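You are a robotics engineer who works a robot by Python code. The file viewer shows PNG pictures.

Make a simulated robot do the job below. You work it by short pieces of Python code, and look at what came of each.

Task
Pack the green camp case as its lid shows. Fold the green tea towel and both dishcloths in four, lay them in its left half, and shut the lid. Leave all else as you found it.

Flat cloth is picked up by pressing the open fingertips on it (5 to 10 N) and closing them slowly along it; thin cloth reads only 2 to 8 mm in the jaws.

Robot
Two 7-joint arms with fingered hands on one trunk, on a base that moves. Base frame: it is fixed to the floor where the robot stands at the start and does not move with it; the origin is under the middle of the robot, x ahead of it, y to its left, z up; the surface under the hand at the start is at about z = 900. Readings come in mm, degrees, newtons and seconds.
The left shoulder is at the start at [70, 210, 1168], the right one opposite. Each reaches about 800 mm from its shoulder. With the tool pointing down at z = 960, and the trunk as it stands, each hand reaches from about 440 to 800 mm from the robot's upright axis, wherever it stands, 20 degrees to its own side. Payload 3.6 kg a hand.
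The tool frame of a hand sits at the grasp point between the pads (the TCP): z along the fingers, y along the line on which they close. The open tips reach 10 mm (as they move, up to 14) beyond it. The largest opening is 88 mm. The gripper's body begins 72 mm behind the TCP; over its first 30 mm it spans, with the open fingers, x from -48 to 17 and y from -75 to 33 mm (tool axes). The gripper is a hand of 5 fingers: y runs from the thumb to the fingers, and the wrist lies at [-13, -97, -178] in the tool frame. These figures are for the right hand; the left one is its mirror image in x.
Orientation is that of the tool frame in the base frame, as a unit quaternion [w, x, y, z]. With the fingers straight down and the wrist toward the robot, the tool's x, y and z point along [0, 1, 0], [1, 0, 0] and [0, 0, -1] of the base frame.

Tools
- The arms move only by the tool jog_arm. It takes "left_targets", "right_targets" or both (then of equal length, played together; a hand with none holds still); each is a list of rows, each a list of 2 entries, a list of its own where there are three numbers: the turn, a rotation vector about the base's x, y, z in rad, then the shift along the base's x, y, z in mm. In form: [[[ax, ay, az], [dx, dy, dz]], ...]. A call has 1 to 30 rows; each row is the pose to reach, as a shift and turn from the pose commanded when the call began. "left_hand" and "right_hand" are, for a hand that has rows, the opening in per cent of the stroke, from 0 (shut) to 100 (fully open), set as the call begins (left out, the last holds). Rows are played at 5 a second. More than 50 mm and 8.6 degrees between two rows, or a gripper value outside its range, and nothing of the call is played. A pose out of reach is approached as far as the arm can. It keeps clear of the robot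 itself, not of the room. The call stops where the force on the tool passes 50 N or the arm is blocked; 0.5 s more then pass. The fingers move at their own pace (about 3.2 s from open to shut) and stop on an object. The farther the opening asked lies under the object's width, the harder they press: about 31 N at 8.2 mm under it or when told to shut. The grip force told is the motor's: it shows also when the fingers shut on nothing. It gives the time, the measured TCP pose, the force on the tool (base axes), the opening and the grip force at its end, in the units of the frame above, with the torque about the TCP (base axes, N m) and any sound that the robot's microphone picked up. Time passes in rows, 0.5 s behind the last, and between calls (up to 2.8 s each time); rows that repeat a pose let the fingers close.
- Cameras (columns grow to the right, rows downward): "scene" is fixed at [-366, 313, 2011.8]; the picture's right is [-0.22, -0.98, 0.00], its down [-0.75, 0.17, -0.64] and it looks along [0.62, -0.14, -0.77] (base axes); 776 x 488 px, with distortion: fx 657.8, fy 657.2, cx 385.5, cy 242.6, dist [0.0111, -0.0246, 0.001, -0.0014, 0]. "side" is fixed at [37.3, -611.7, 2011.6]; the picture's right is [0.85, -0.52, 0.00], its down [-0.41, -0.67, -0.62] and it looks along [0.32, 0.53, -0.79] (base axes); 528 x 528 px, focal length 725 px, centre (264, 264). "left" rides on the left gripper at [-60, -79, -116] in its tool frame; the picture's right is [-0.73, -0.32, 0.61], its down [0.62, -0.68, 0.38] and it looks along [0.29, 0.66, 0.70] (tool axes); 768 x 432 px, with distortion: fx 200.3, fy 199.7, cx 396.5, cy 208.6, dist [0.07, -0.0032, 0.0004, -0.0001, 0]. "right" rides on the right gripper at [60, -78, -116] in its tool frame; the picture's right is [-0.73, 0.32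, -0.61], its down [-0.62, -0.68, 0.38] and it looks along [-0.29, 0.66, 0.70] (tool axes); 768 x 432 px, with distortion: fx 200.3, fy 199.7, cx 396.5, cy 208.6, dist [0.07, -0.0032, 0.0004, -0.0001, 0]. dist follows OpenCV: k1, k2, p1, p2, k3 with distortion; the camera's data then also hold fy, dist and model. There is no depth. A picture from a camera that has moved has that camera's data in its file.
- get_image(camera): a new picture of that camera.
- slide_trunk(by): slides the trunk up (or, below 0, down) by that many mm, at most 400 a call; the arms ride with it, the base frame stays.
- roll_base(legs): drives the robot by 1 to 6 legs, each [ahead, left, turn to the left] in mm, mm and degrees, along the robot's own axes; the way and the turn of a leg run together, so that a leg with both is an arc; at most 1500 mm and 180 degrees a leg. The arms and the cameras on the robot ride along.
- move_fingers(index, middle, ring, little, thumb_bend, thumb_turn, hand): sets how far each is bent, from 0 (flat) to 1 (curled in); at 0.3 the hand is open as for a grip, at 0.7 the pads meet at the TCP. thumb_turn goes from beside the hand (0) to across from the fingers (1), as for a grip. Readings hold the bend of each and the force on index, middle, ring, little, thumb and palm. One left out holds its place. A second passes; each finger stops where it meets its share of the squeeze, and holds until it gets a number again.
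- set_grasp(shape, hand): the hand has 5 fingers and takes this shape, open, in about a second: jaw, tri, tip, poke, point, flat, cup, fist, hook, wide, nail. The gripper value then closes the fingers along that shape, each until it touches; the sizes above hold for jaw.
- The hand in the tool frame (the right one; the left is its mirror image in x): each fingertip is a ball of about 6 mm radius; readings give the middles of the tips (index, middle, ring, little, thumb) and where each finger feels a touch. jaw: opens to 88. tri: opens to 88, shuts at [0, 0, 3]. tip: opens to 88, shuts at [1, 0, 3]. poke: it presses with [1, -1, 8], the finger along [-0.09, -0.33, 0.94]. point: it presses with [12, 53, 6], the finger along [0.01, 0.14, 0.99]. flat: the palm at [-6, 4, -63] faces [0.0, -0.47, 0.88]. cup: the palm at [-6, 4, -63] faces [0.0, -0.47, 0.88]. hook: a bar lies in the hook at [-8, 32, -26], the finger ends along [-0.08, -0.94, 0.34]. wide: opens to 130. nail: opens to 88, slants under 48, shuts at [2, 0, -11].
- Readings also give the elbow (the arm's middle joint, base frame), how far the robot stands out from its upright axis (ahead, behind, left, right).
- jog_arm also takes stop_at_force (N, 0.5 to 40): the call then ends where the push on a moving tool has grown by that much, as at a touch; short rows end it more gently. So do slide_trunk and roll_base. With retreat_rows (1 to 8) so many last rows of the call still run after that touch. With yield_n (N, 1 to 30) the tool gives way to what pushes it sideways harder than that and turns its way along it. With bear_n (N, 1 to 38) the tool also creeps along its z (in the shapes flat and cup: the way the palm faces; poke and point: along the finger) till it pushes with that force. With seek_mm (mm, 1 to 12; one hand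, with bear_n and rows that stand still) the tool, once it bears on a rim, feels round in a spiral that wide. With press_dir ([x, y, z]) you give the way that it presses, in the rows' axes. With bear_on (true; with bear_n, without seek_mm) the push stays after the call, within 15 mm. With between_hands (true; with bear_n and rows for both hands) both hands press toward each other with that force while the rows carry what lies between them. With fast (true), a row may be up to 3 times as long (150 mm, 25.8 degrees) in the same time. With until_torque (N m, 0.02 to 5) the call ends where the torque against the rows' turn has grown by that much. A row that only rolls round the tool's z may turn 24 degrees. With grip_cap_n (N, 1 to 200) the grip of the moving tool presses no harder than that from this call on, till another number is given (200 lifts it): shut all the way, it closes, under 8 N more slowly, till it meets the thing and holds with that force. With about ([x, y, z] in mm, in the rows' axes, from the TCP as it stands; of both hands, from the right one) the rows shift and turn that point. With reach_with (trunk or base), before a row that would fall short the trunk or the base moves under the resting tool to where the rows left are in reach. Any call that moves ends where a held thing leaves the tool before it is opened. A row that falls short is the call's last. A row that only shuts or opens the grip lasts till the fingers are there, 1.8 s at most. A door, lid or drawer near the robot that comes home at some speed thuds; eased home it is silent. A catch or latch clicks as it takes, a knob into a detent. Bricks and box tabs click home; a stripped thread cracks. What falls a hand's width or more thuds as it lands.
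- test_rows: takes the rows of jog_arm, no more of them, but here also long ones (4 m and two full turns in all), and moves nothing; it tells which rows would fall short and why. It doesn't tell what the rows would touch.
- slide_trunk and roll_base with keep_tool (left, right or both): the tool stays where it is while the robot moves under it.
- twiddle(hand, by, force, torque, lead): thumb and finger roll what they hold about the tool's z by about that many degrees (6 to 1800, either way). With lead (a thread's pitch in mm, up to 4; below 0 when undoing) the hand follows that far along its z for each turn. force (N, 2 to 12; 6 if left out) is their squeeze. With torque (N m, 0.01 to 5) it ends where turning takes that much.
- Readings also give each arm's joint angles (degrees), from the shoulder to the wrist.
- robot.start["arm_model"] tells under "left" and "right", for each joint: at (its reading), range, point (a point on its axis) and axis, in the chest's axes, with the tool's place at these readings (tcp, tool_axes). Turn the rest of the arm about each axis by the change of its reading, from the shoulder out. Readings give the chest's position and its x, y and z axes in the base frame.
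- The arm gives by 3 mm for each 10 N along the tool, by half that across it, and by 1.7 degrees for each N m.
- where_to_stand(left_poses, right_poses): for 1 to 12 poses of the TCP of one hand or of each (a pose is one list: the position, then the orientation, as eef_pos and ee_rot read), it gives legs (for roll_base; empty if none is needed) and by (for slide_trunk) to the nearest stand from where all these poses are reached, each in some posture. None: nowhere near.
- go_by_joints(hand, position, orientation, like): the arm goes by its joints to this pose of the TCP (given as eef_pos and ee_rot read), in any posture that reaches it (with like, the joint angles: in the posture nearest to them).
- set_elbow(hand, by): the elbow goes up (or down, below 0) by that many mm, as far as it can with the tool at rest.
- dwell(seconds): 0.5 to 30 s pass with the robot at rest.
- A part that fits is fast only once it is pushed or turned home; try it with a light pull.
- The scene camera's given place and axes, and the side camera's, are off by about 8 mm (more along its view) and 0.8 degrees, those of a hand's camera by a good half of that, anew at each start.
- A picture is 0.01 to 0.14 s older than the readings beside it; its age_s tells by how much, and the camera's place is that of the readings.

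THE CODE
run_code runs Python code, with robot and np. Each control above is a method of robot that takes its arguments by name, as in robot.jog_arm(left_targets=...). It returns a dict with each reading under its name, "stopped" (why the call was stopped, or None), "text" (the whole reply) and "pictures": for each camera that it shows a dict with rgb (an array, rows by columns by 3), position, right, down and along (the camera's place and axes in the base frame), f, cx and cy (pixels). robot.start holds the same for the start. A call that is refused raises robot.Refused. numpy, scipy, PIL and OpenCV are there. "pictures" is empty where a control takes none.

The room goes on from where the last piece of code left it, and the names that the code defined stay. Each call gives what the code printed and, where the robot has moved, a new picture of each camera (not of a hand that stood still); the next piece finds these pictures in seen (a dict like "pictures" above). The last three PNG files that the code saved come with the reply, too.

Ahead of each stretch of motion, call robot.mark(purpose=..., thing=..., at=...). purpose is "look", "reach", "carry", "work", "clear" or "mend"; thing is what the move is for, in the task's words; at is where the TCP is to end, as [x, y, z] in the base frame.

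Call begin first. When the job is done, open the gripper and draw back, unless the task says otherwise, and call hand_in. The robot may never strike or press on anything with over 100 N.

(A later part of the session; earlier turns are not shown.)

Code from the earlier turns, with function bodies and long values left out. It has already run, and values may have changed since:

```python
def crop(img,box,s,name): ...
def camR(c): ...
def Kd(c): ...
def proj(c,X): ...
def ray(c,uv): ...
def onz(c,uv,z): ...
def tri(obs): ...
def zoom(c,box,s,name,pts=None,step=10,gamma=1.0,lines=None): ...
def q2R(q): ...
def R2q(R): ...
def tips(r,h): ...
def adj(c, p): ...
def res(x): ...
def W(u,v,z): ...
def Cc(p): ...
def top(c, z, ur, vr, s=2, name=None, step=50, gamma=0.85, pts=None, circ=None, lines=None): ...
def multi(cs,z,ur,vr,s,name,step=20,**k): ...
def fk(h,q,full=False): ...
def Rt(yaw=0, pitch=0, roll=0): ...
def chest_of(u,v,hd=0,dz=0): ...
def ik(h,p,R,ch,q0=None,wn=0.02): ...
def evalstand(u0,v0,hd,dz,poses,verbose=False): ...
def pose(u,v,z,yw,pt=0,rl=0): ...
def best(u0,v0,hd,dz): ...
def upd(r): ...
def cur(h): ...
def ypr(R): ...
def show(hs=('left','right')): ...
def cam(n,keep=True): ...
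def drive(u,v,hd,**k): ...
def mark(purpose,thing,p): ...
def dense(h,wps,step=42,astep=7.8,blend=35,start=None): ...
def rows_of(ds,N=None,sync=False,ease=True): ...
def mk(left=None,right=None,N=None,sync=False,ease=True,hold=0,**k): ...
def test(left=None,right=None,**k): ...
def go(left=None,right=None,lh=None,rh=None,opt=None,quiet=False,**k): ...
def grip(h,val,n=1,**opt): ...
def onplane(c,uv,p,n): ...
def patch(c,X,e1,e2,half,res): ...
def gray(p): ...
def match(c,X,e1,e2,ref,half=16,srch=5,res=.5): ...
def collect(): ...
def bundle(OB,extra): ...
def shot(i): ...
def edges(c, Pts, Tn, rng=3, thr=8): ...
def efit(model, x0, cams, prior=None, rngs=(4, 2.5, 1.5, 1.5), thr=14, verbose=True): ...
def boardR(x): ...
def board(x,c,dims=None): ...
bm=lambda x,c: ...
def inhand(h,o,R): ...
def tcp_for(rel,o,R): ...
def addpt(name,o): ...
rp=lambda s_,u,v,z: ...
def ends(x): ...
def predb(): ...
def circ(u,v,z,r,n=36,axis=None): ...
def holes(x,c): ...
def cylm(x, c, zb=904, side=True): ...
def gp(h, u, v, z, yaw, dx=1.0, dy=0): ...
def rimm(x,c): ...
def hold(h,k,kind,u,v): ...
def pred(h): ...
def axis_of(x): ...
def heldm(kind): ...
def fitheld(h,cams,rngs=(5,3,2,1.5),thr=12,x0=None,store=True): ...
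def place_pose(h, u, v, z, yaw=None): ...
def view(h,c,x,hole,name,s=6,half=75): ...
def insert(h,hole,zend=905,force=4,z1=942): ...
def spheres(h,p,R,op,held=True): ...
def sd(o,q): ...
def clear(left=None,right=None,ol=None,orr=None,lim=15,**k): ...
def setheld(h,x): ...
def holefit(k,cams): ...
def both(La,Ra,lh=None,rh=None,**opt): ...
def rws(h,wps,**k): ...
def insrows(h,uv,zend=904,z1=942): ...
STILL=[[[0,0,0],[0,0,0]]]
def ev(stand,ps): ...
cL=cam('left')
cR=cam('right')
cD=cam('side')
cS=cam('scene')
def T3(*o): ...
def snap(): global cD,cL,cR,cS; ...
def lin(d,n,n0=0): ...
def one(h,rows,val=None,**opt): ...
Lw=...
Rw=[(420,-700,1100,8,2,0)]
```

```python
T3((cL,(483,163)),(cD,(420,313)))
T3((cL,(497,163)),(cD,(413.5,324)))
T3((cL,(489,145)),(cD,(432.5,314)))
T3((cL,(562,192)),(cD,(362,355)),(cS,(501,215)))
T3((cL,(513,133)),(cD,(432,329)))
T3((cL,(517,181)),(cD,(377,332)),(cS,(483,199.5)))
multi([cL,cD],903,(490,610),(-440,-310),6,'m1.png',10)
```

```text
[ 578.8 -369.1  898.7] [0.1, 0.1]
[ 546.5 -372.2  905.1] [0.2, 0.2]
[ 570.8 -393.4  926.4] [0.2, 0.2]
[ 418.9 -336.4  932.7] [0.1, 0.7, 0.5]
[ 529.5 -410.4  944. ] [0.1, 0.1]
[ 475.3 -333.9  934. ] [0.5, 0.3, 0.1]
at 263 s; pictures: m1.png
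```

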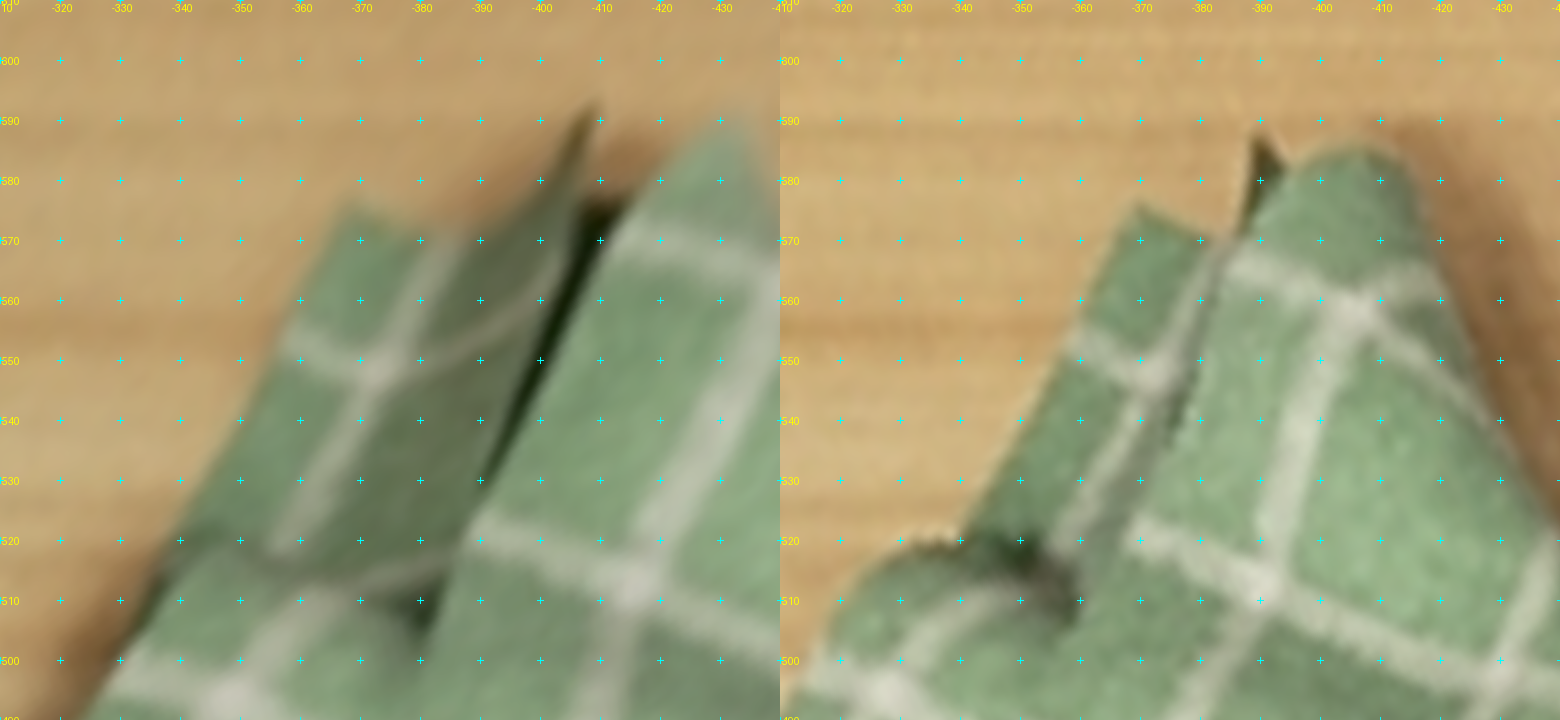

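```python
Lw=[(520,-320,1030,-26,2,0),(556.5,-372,975,-26.5,0.8,0),(556.5,-372,930,-26.5,0.8,0),(556.5,-372,915,-26.5,0.8,0,{'step':8})]
clear(Lw,None,ol=38)
mark('mend','green tea towel',(556,-372,910))
go(left=Lw,lh=43)
one('left',STILL*5,bear_n=9)
snap()
zoom(cL,(330,160,480,310),6,'l0.png',gamma=0.7)
one('left',STILL*8,0,bear_n=9,grip_cap_n=7)
snap()
zoom(cL,(330,160,480,310),6,'l.png',gamma=0.7)
```

```text
12 rows; hands apart 272 {}
every row is in reach
t 266.5 stopped None base [ -75.4 -375. ] 0.3 chest z 1252.7 []
  left [ 556.6 -372.7  915.2] [-26.3   0.8   0.2] F [-0.  -0.1  0.5] T [0.04, 0.01, 0.01] open 39.0 grip 0.0 ff [0.0, 0.1, 0.1, 0.0, 0.1, 0.1] q [76.0, 17.0, -98.0, 70.0, 55.0, -43.0, 44.0] elb [ 288. -102. 1177.]
t 268.0 stopped None base [ -75.4 -375. ] 0.3 chest z 1252.8 []
  left [ 556.2 -373.2  911.6] [-26.3   0.5   0.2] F [-1.   0.1 11.3] T [0.15, 0.23, 0.04] open 38.6 grip 0.0 ff [0.0, 0.1, 0.1, 0.0, 0.1, 0.0] q [76.0, 16.0, -98.0, 69.0, 56.0, -43.0, 43.0] elb [ 288. -106. 1174.]
  right [ 418.9 -703.6 1099.3] [8.1 2.1 0.4] F [ 0.4 -0.7  0.1] T [0.08, 0.06, 0.05] open 52.3 grip 0.1 ff [0.0, 0.0, 0.0, 0.0, 0.0, 0.1] q [98.0, 82.0, -95.0, 120.0, 71.0, -59.0, 35.0] elb [  69. -886. 1261.]
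t 271.8 stopped None base [ -75.4 -375. ] 0.3 chest z 1252.7 []
  left [ 556.2 -373.   912. ] [-26.4   0.8   0.2] F [-2.  -0.4  8.3] T [0.07, 0.1, 0.01] open 0.0 grip 6.9 ff [0.0, 0.0, 0.0, 0.1, 0.0, 0.0] q [76.0, 16.0, -98.0, 69.0, 55.0, -43.0, 43.0] elb [ 288. -105. 1174.]
  right [ 418.9 -703.7 1099.4] [8.1 2.1 0.4] F [-0.   0.2  0. ] T [-0.02, 0.02, -0.02] open 52.3 grip 0.0 ff [0.0, 0.0, 0.1, 0.0, 0.0, 0.1] q [98.0, 82.0, -95.0, 120.0, 72.0, -59.0, 35.0] elb [  69. -886. 1261.]
at 272 s; pictures: scene, left, side, l0.png, l.png
```

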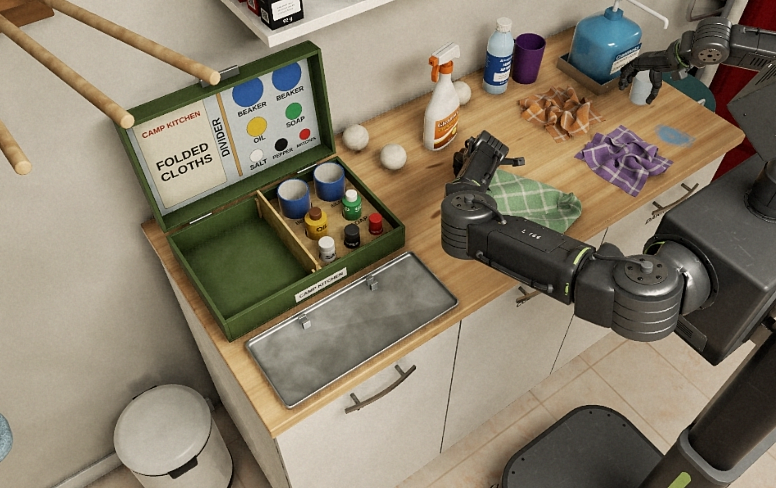

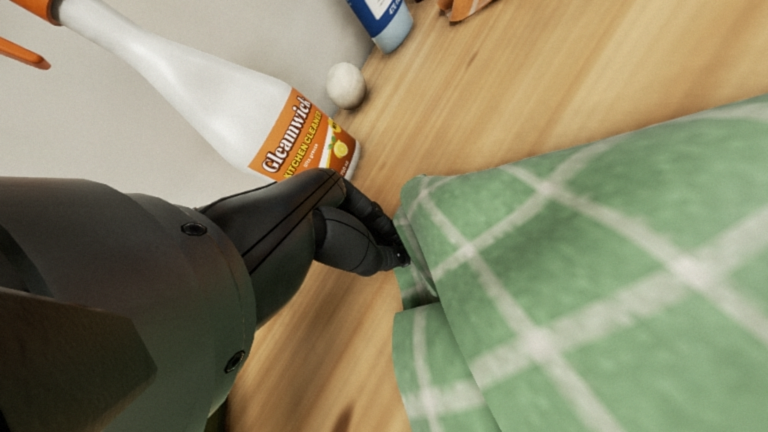

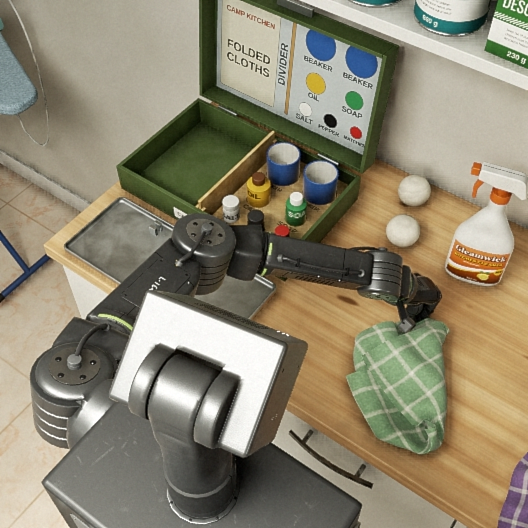

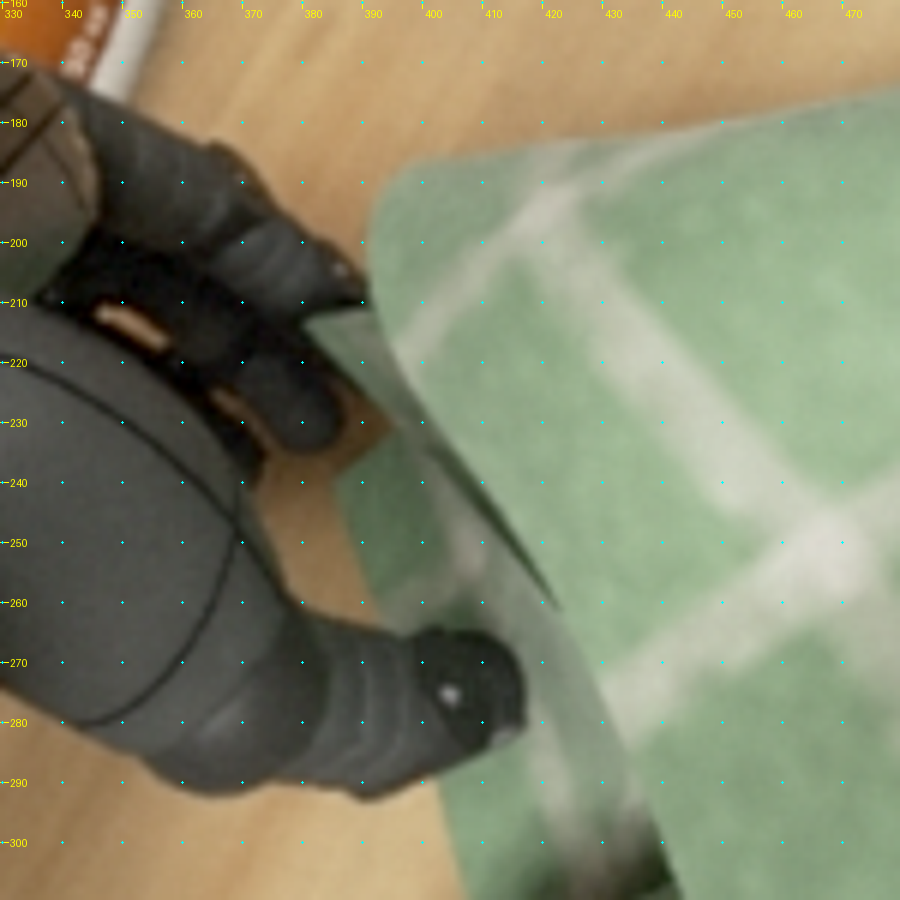

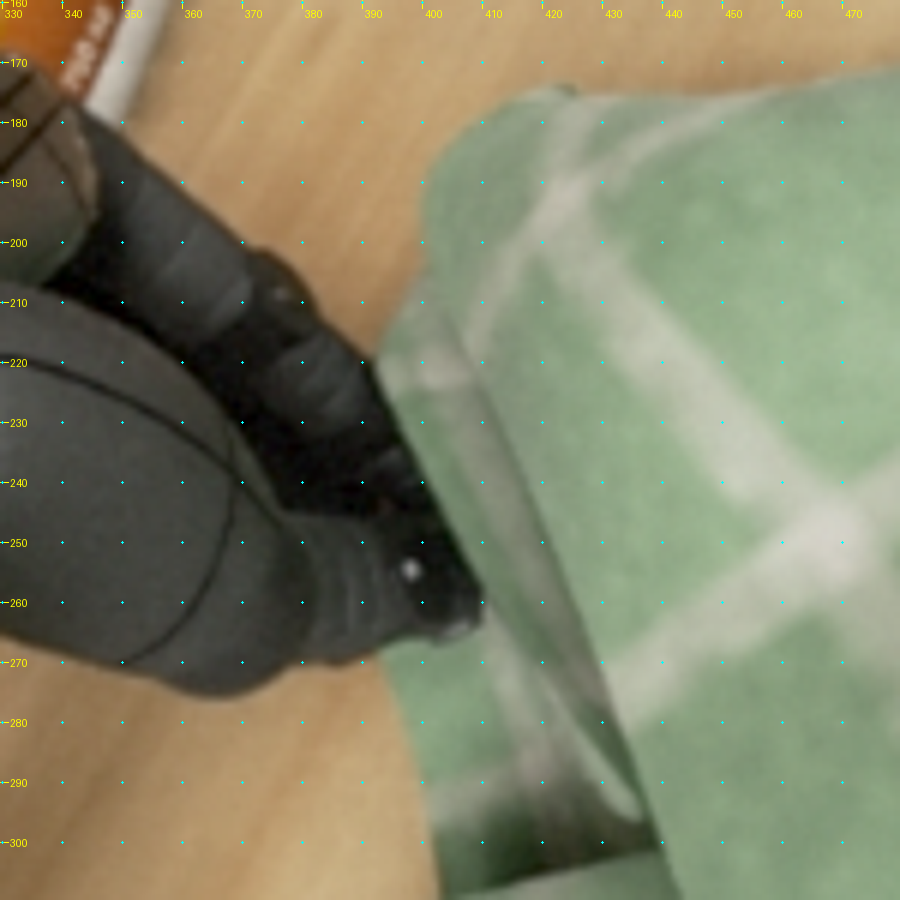

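```python
go(left=[(556.3,-373,945,-26.5,0.8,0)],lh=0,step=12,opt=dict(grip_cap_n=16))
snap()
zoom(cL,(330,160,500,330),6,'l.png',gamma=0.7)
zoom(cD,(380,270,460,350),10,'d.png',gamma=0.7)
```

```text
t 273.3 stopped None base [ -75.4 -374.9] 0.3 chest z 1252.7 []
  left [ 556.2 -372.6  940.6] [-26.2   0.8   0.2] F [-0.1  0.2 -0.5] T [-0.03, -0.04, -0.03] open 0.0 grip 16.3 ff [0.1, 0.0, 0.0, 0.0, 0.1, 0.0] q [78.0, 18.0, -96.0, 73.0, 56.0, -46.0, 43.0] elb [ 289.  -97. 1188.]
at 273 s; pictures: scene, left, side, l.png, d.png
```

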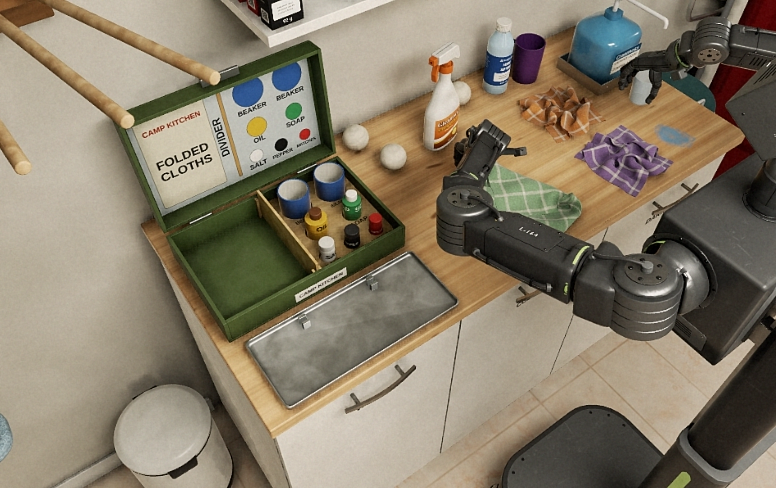

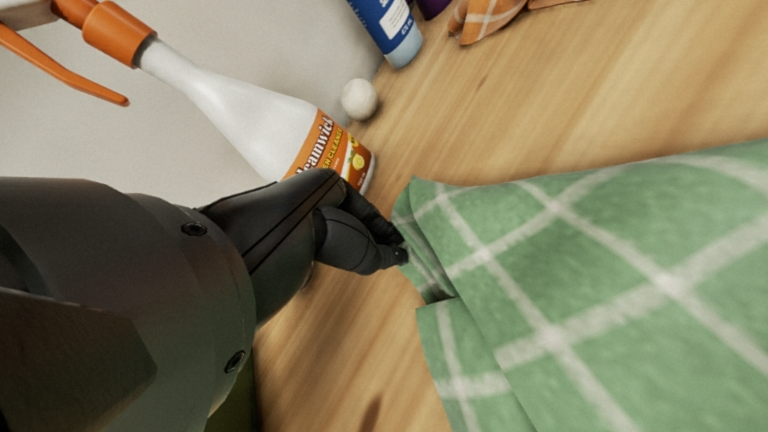

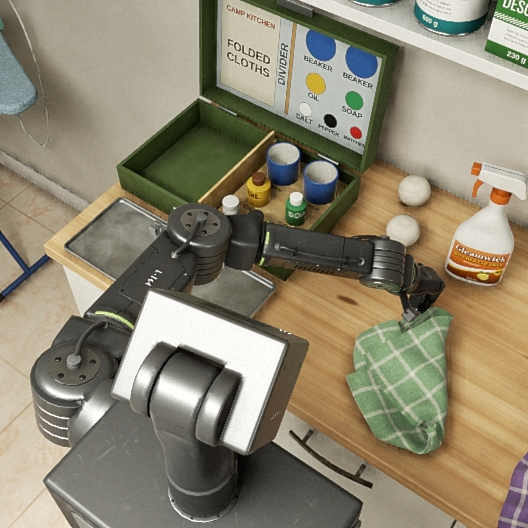

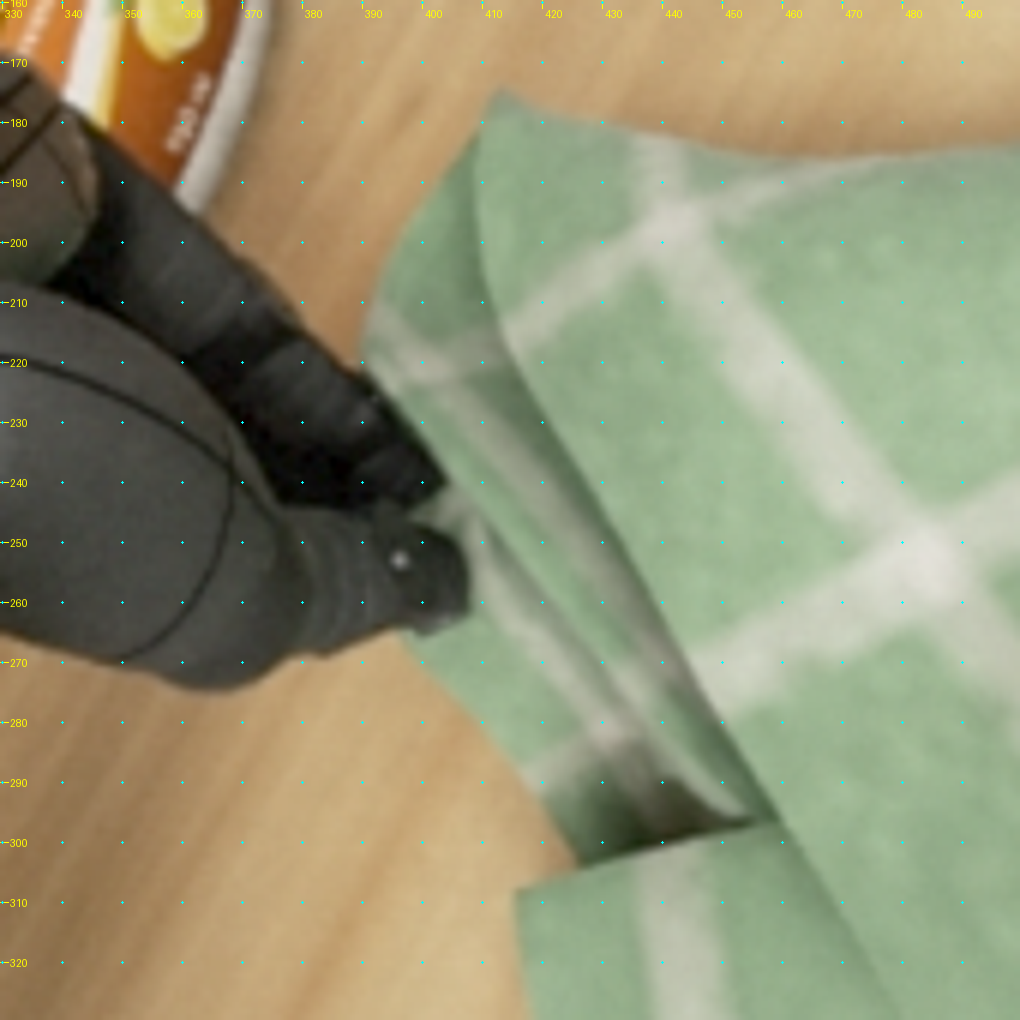

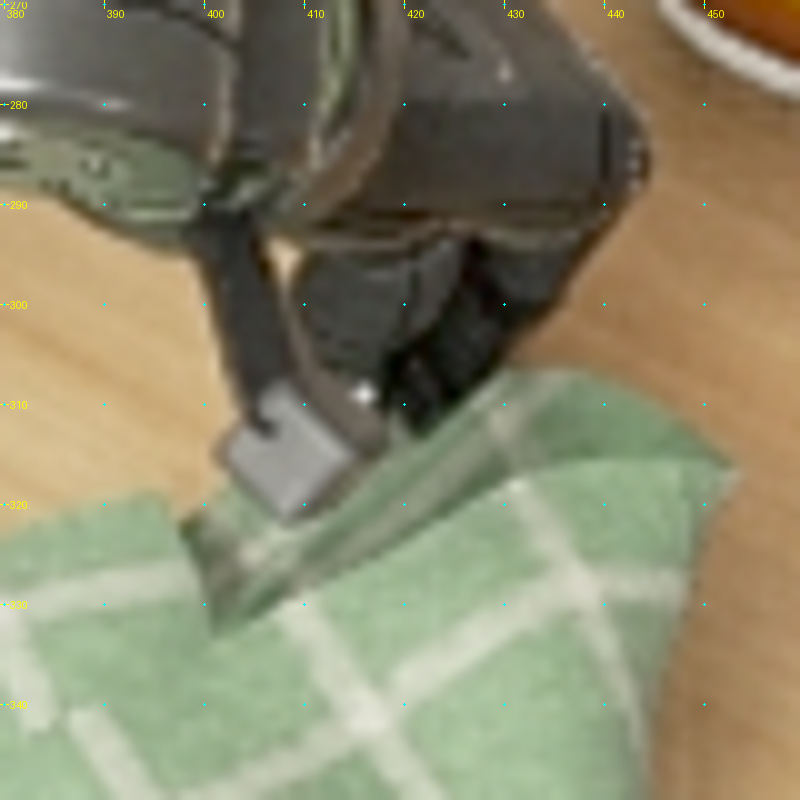

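```python
Lw=[(540,-365,1050,-22,6,0),(490,-330,1220,-12,14,0),(480,-270,1340,-8,20,0)]
clear(Lw,None,ol=0,step=30)
mark('mend','green tea towel',(480,-270,1340))
go(left=Lw,step=28,hold=3)
snap()
```

```text
16 rows; hands apart 245 {}
every row is in reach
t 277.5 stopped None base [ -75.4 -375. ] 0.3 chest z 1253.9 []
  left [ 480.9 -270.4 1340.3] [-8.1 20.1 -0.2] F [-0.3 -1.1 -1.7] T [0.08, -0.16, 0.1] open 0.0 grip 15.9 ff [0.0, 0.0, 0.1, 0.1, 0.0, 0.0] q [130.0, 41.0, -98.0, 106.0, 74.0, -69.0, 63.0] elb [ 190.   15. 1411.]
at 278 s; pictures: scene, left, side
```

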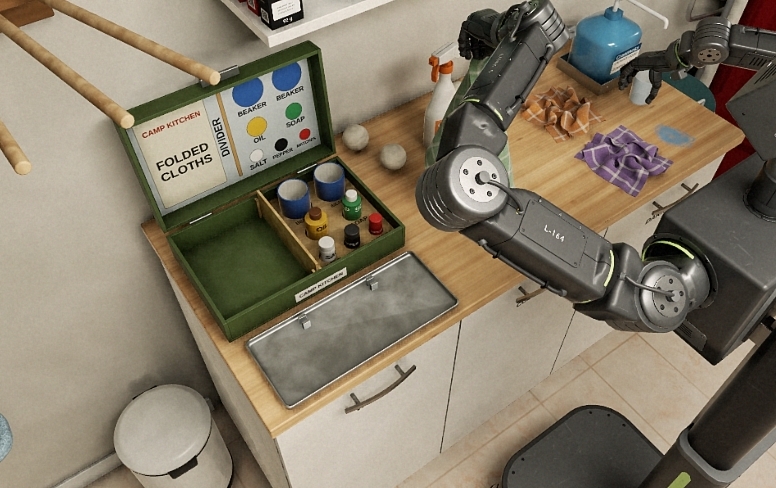

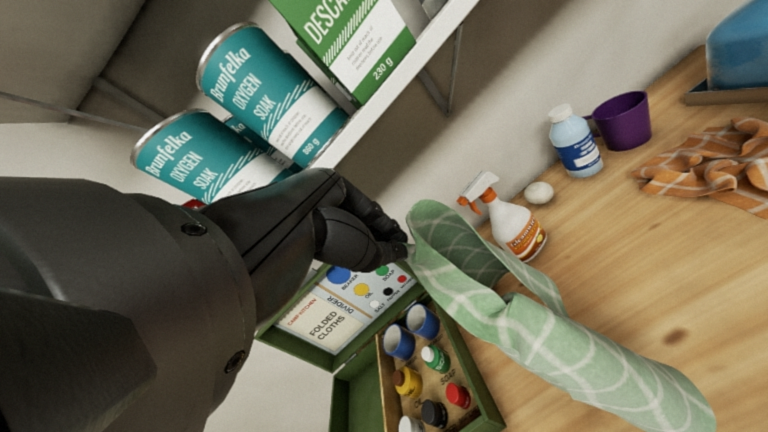

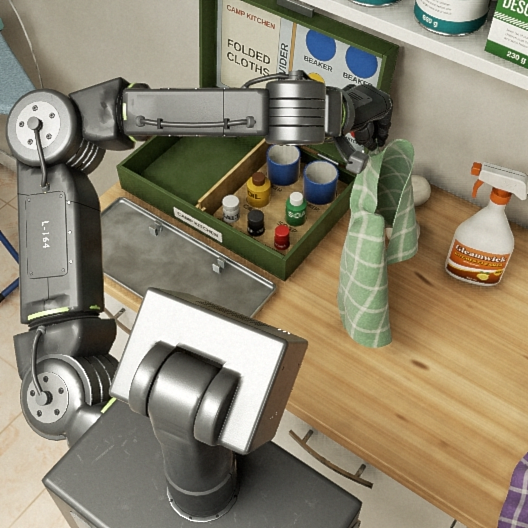

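```python
snap()
zoom(cD,(310,110,450,360),4,'d.png',gamma=0.9)
zoom(cL,(380,170,740,432),4,'l.png',gamma=0.9)
zoom(cR,(0,0,400,260),3,'r.png',gamma=0.9)
```

```text
at 281 s; pictures: d.png, l.png, r.png
```

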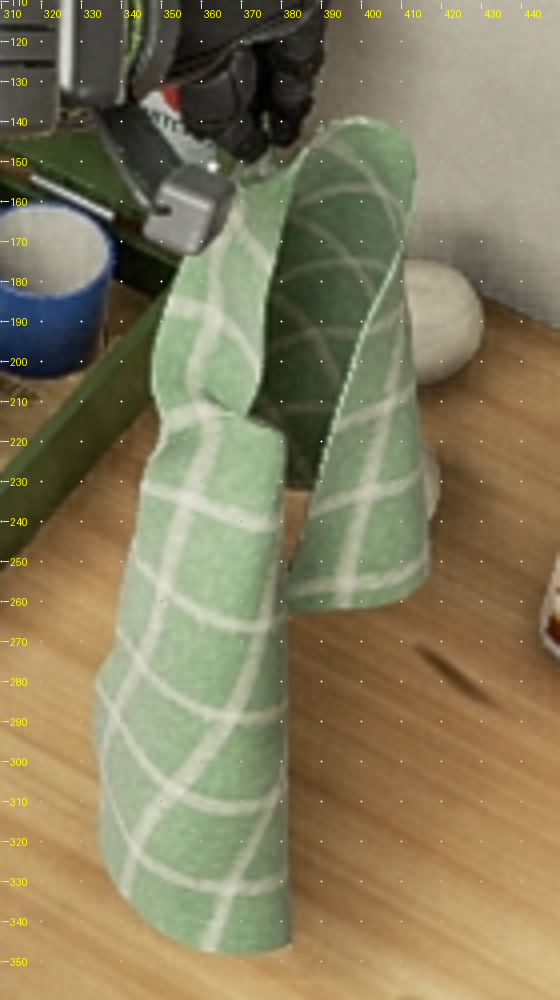

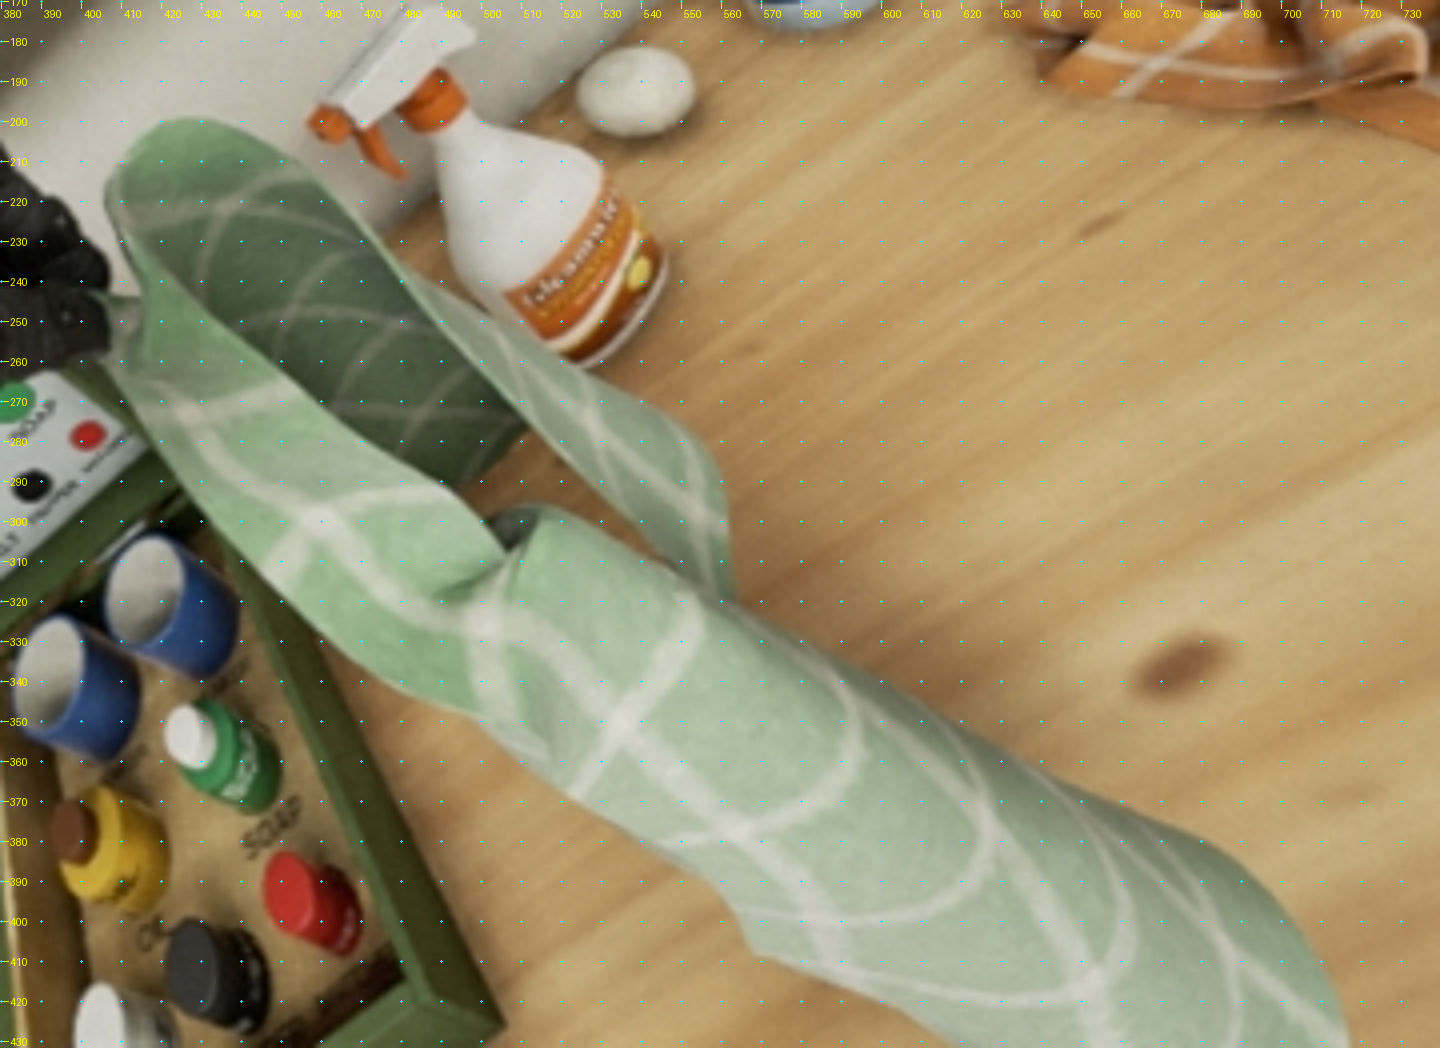

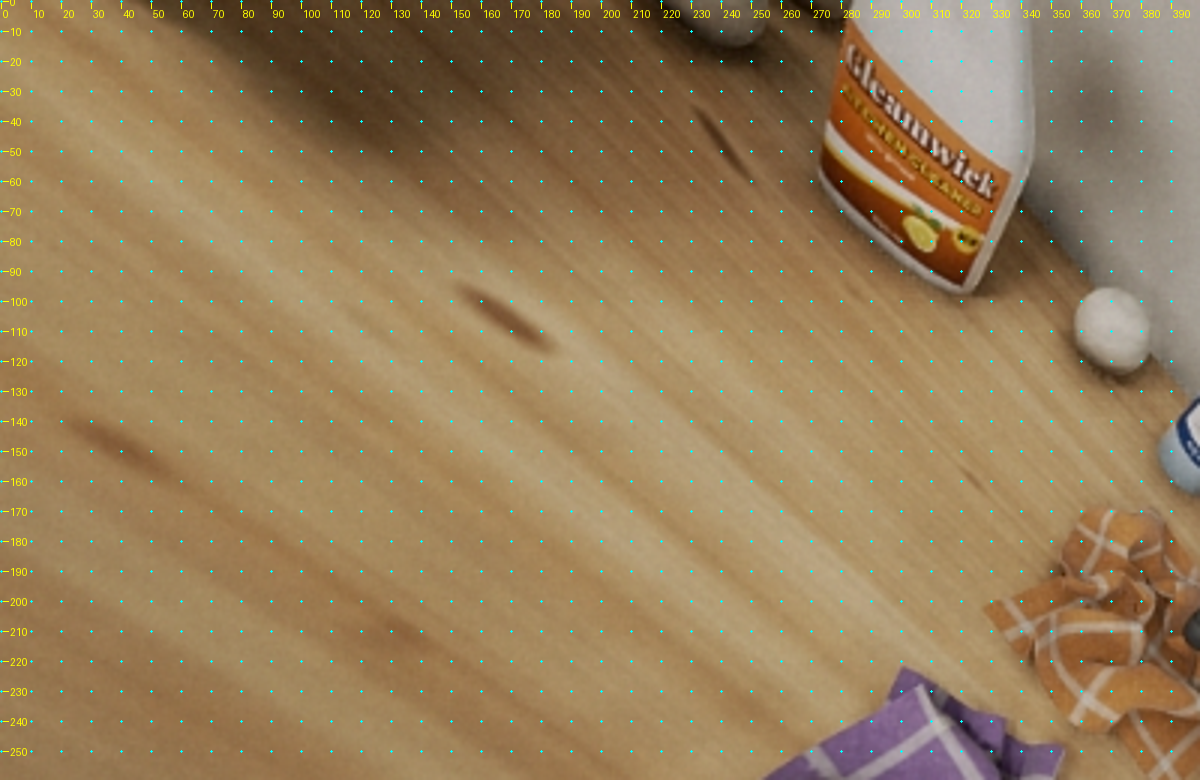

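```python
for n,a,b in [('x1',(554,297),(396,256)),('x2',(529,277),(401,233)),('A',(562,321),(381,262)),('loop',(426,199),(403,141)),('t1',(459,299),(362,187)),('t2',(502,325),(360,212)),('t3',(535,353),(356,234)),('t4',(566,378),(352,258))]:
    print(n); T3((cL,a),(cD,b))
zoom(cS,(400,0,560,200),5,'s.png')
```

```text
x1
[ 485.2 -334.1 1136.7] [1.2, 0.8]
x2
[ 492.7 -330.3 1180.9] [0.4, 0.2]
A
[ 466.3 -320.2 1131.1] [1.9, 1.2]
loop
[ 486.9 -309.5 1350.8] [6.5, 3.8]
t1
[ 453.5 -275.  1278.6] [1.3, 0.7]
t2
[ 438.  -285.1 1247.4] [1.5, 0.8]
t3
[ 429.8 -287.2 1208.8] [0.6, 0.3]
t4
[ 425.5 -288.3 1158.6] [0.2, 0.1]
at 281 s; pictures: s.png
```

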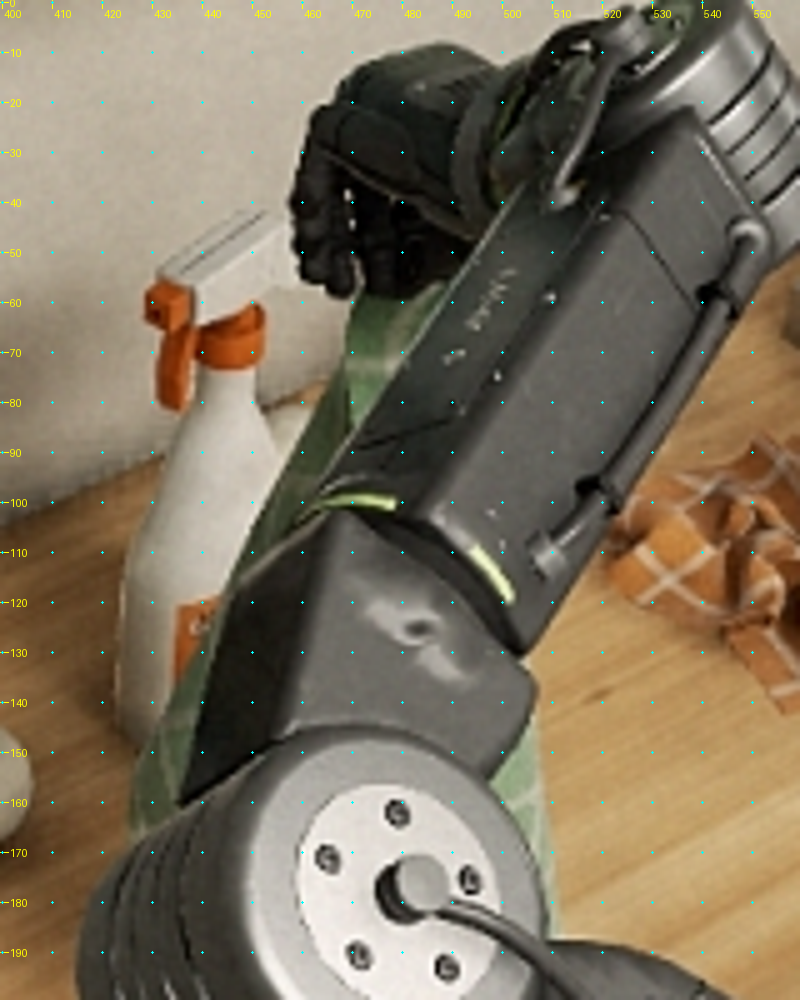

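```python
mark('mend','green tea towel',(480,-270,1460))
upd(robot.slide_trunk(by=120)); show()
```

```text
t 283.3 stopped None base [ -75.4 -375. ] 0.3 chest z 1372.5 []
  left [ 480.5 -270.1 1459.9] [-8.1 20.  -0.1] F [-0.  -1.1 -2. ] T [0.08, -0.18, 0.1] open 0.0 grip 15.8 ff [0.0, 0.1, 0.0, 0.0, 0.0, 0.1] q [130.0, 41.0, -98.0, 106.0, 75.0, -69.0, 63.0] elb [ 189.   15. 1530.]
  right [ 420.5 -703.7 1219. ] [8.1 2.1 0.4] F [ 0.6 -0.  -0.6] T [0.01, 0.05, 0.01] open 52.3 grip 0.1 ff [0.0, 0.1, 0.0, 0.0, 0.0, 0.0] q [98.0, 82.0, -94.0, 120.0, 72.0, -59.0, 35.0] elb [  68. -885. 1380.]
at 283 s; pictures: scene, right, left, side
```

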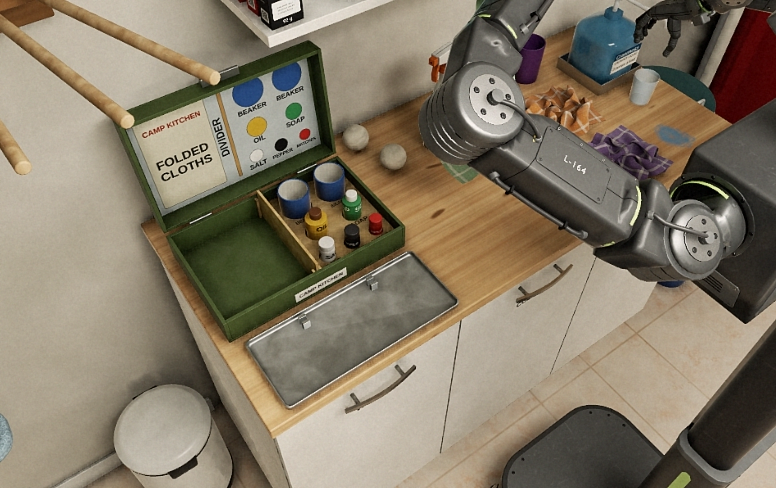

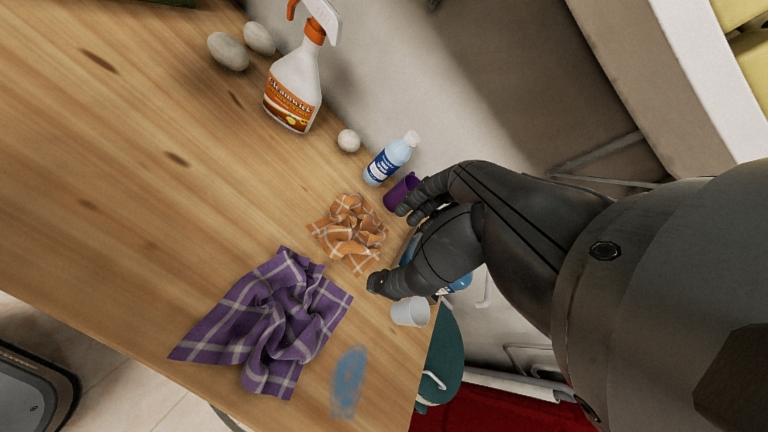

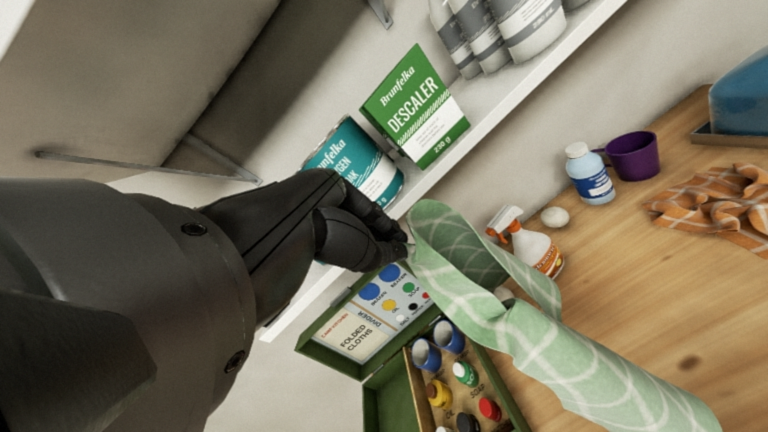

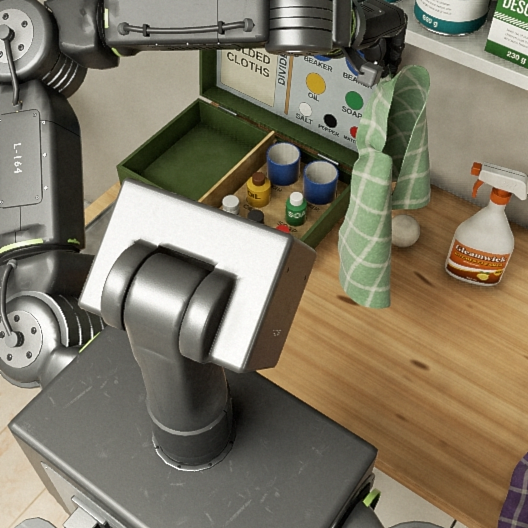

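```python
snap()
zoom(cD,(310,50,470,360),3,'d.png',gamma=0.9)
zoom(cL,(380,170,740,432),4,'l.png',gamma=0.9)
zoom(cS,(380,0,560,240),4,'s.png')
```

```text
at 284 s; pictures: d.png, l.png, s.png
```

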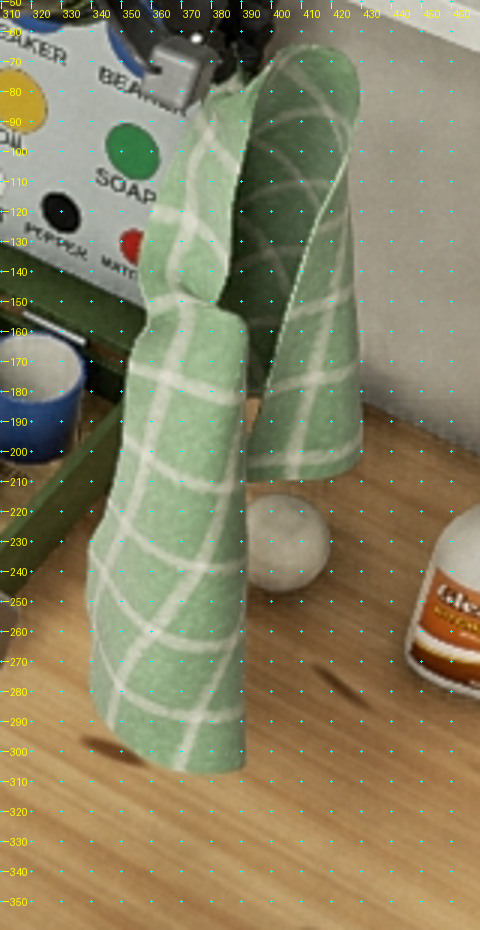

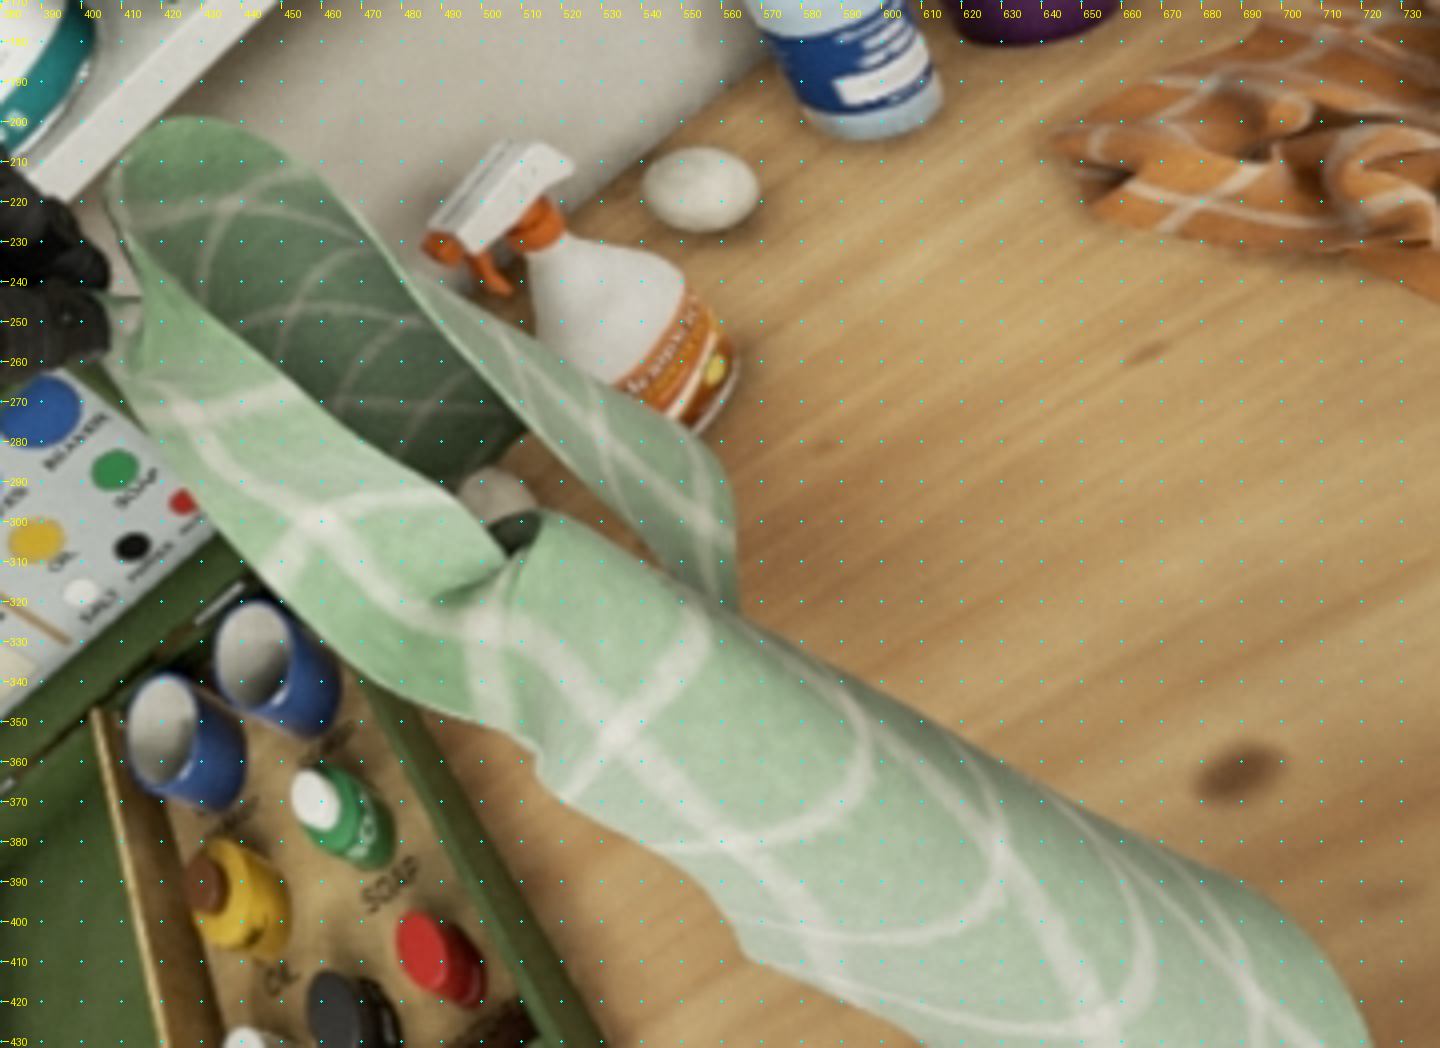

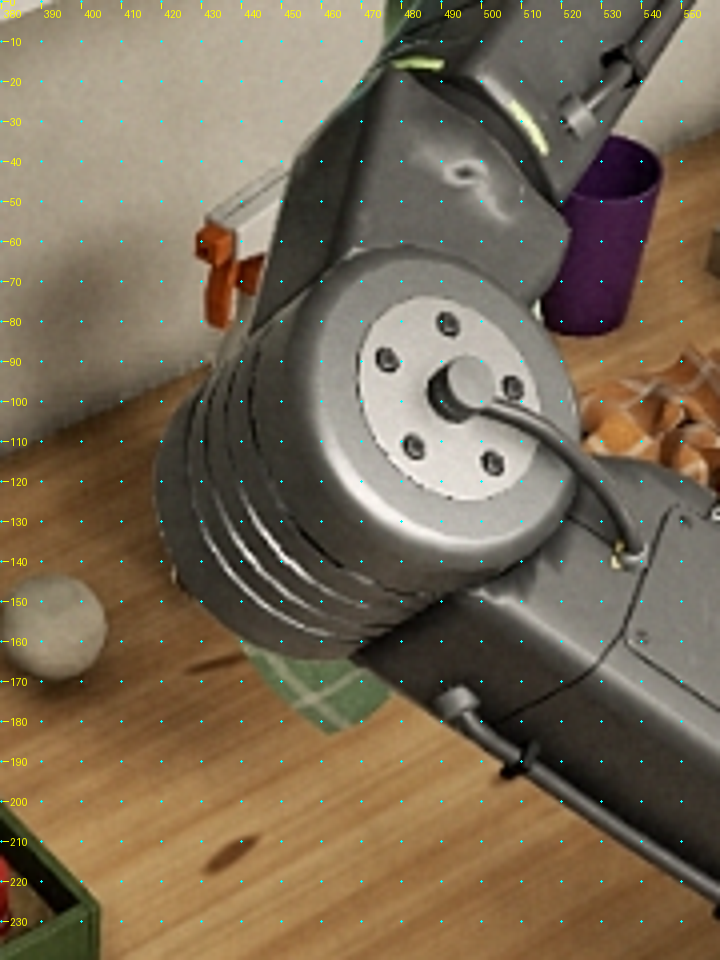

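```python
mark('mend','green tea towel',(590,-200,950))
upd(robot.slide_trunk(by=-108)); show()
Lw=[(440,-430,1356,-15,20,0),(420,-545,1352,-22,20,0),(425,-535,1305,-22,20,0),(490,-400,1180,-15,15,0),(590,-200,950,-8,8,0)]
clear(Lw,None,ol=0,step=32)
```

```text
t 285.9 stopped None base [ -75.4 -375. ] 0.3 chest z 1265.7 []
  left [ 480.  -269.8 1353.1] [-8.1 20.  -0.1] F [-0.2 -1.  -1.3] T [0.09, -0.11, 0.11] open 0.0 grip 16.1 ff [0.0, 0.0, 0.0, 0.0, 0.0, 0.0] q [130.0, 41.0, -98.0, 106.0, 75.0, -69.0, 63.0] elb [ 189.   15. 1423.]
  right [ 419.4 -703.2 1111.8] [8.1 2.1 0.4] F [ 0.1 -0.2  0.1] T [0.02, 0.05, 0.02] open 52.3 grip 0.1 ff [0.1, 0.0, 0.0, 0.0, 0.0, 0.0] q [98.0, 82.0, -95.0, 120.0, 71.0, -59.0, 35.0] elb [  68. -885. 1274.]
28 rows; hands apart 141 {}
every row is in reach
at 286 s; pictures: scene, right, left, side
```

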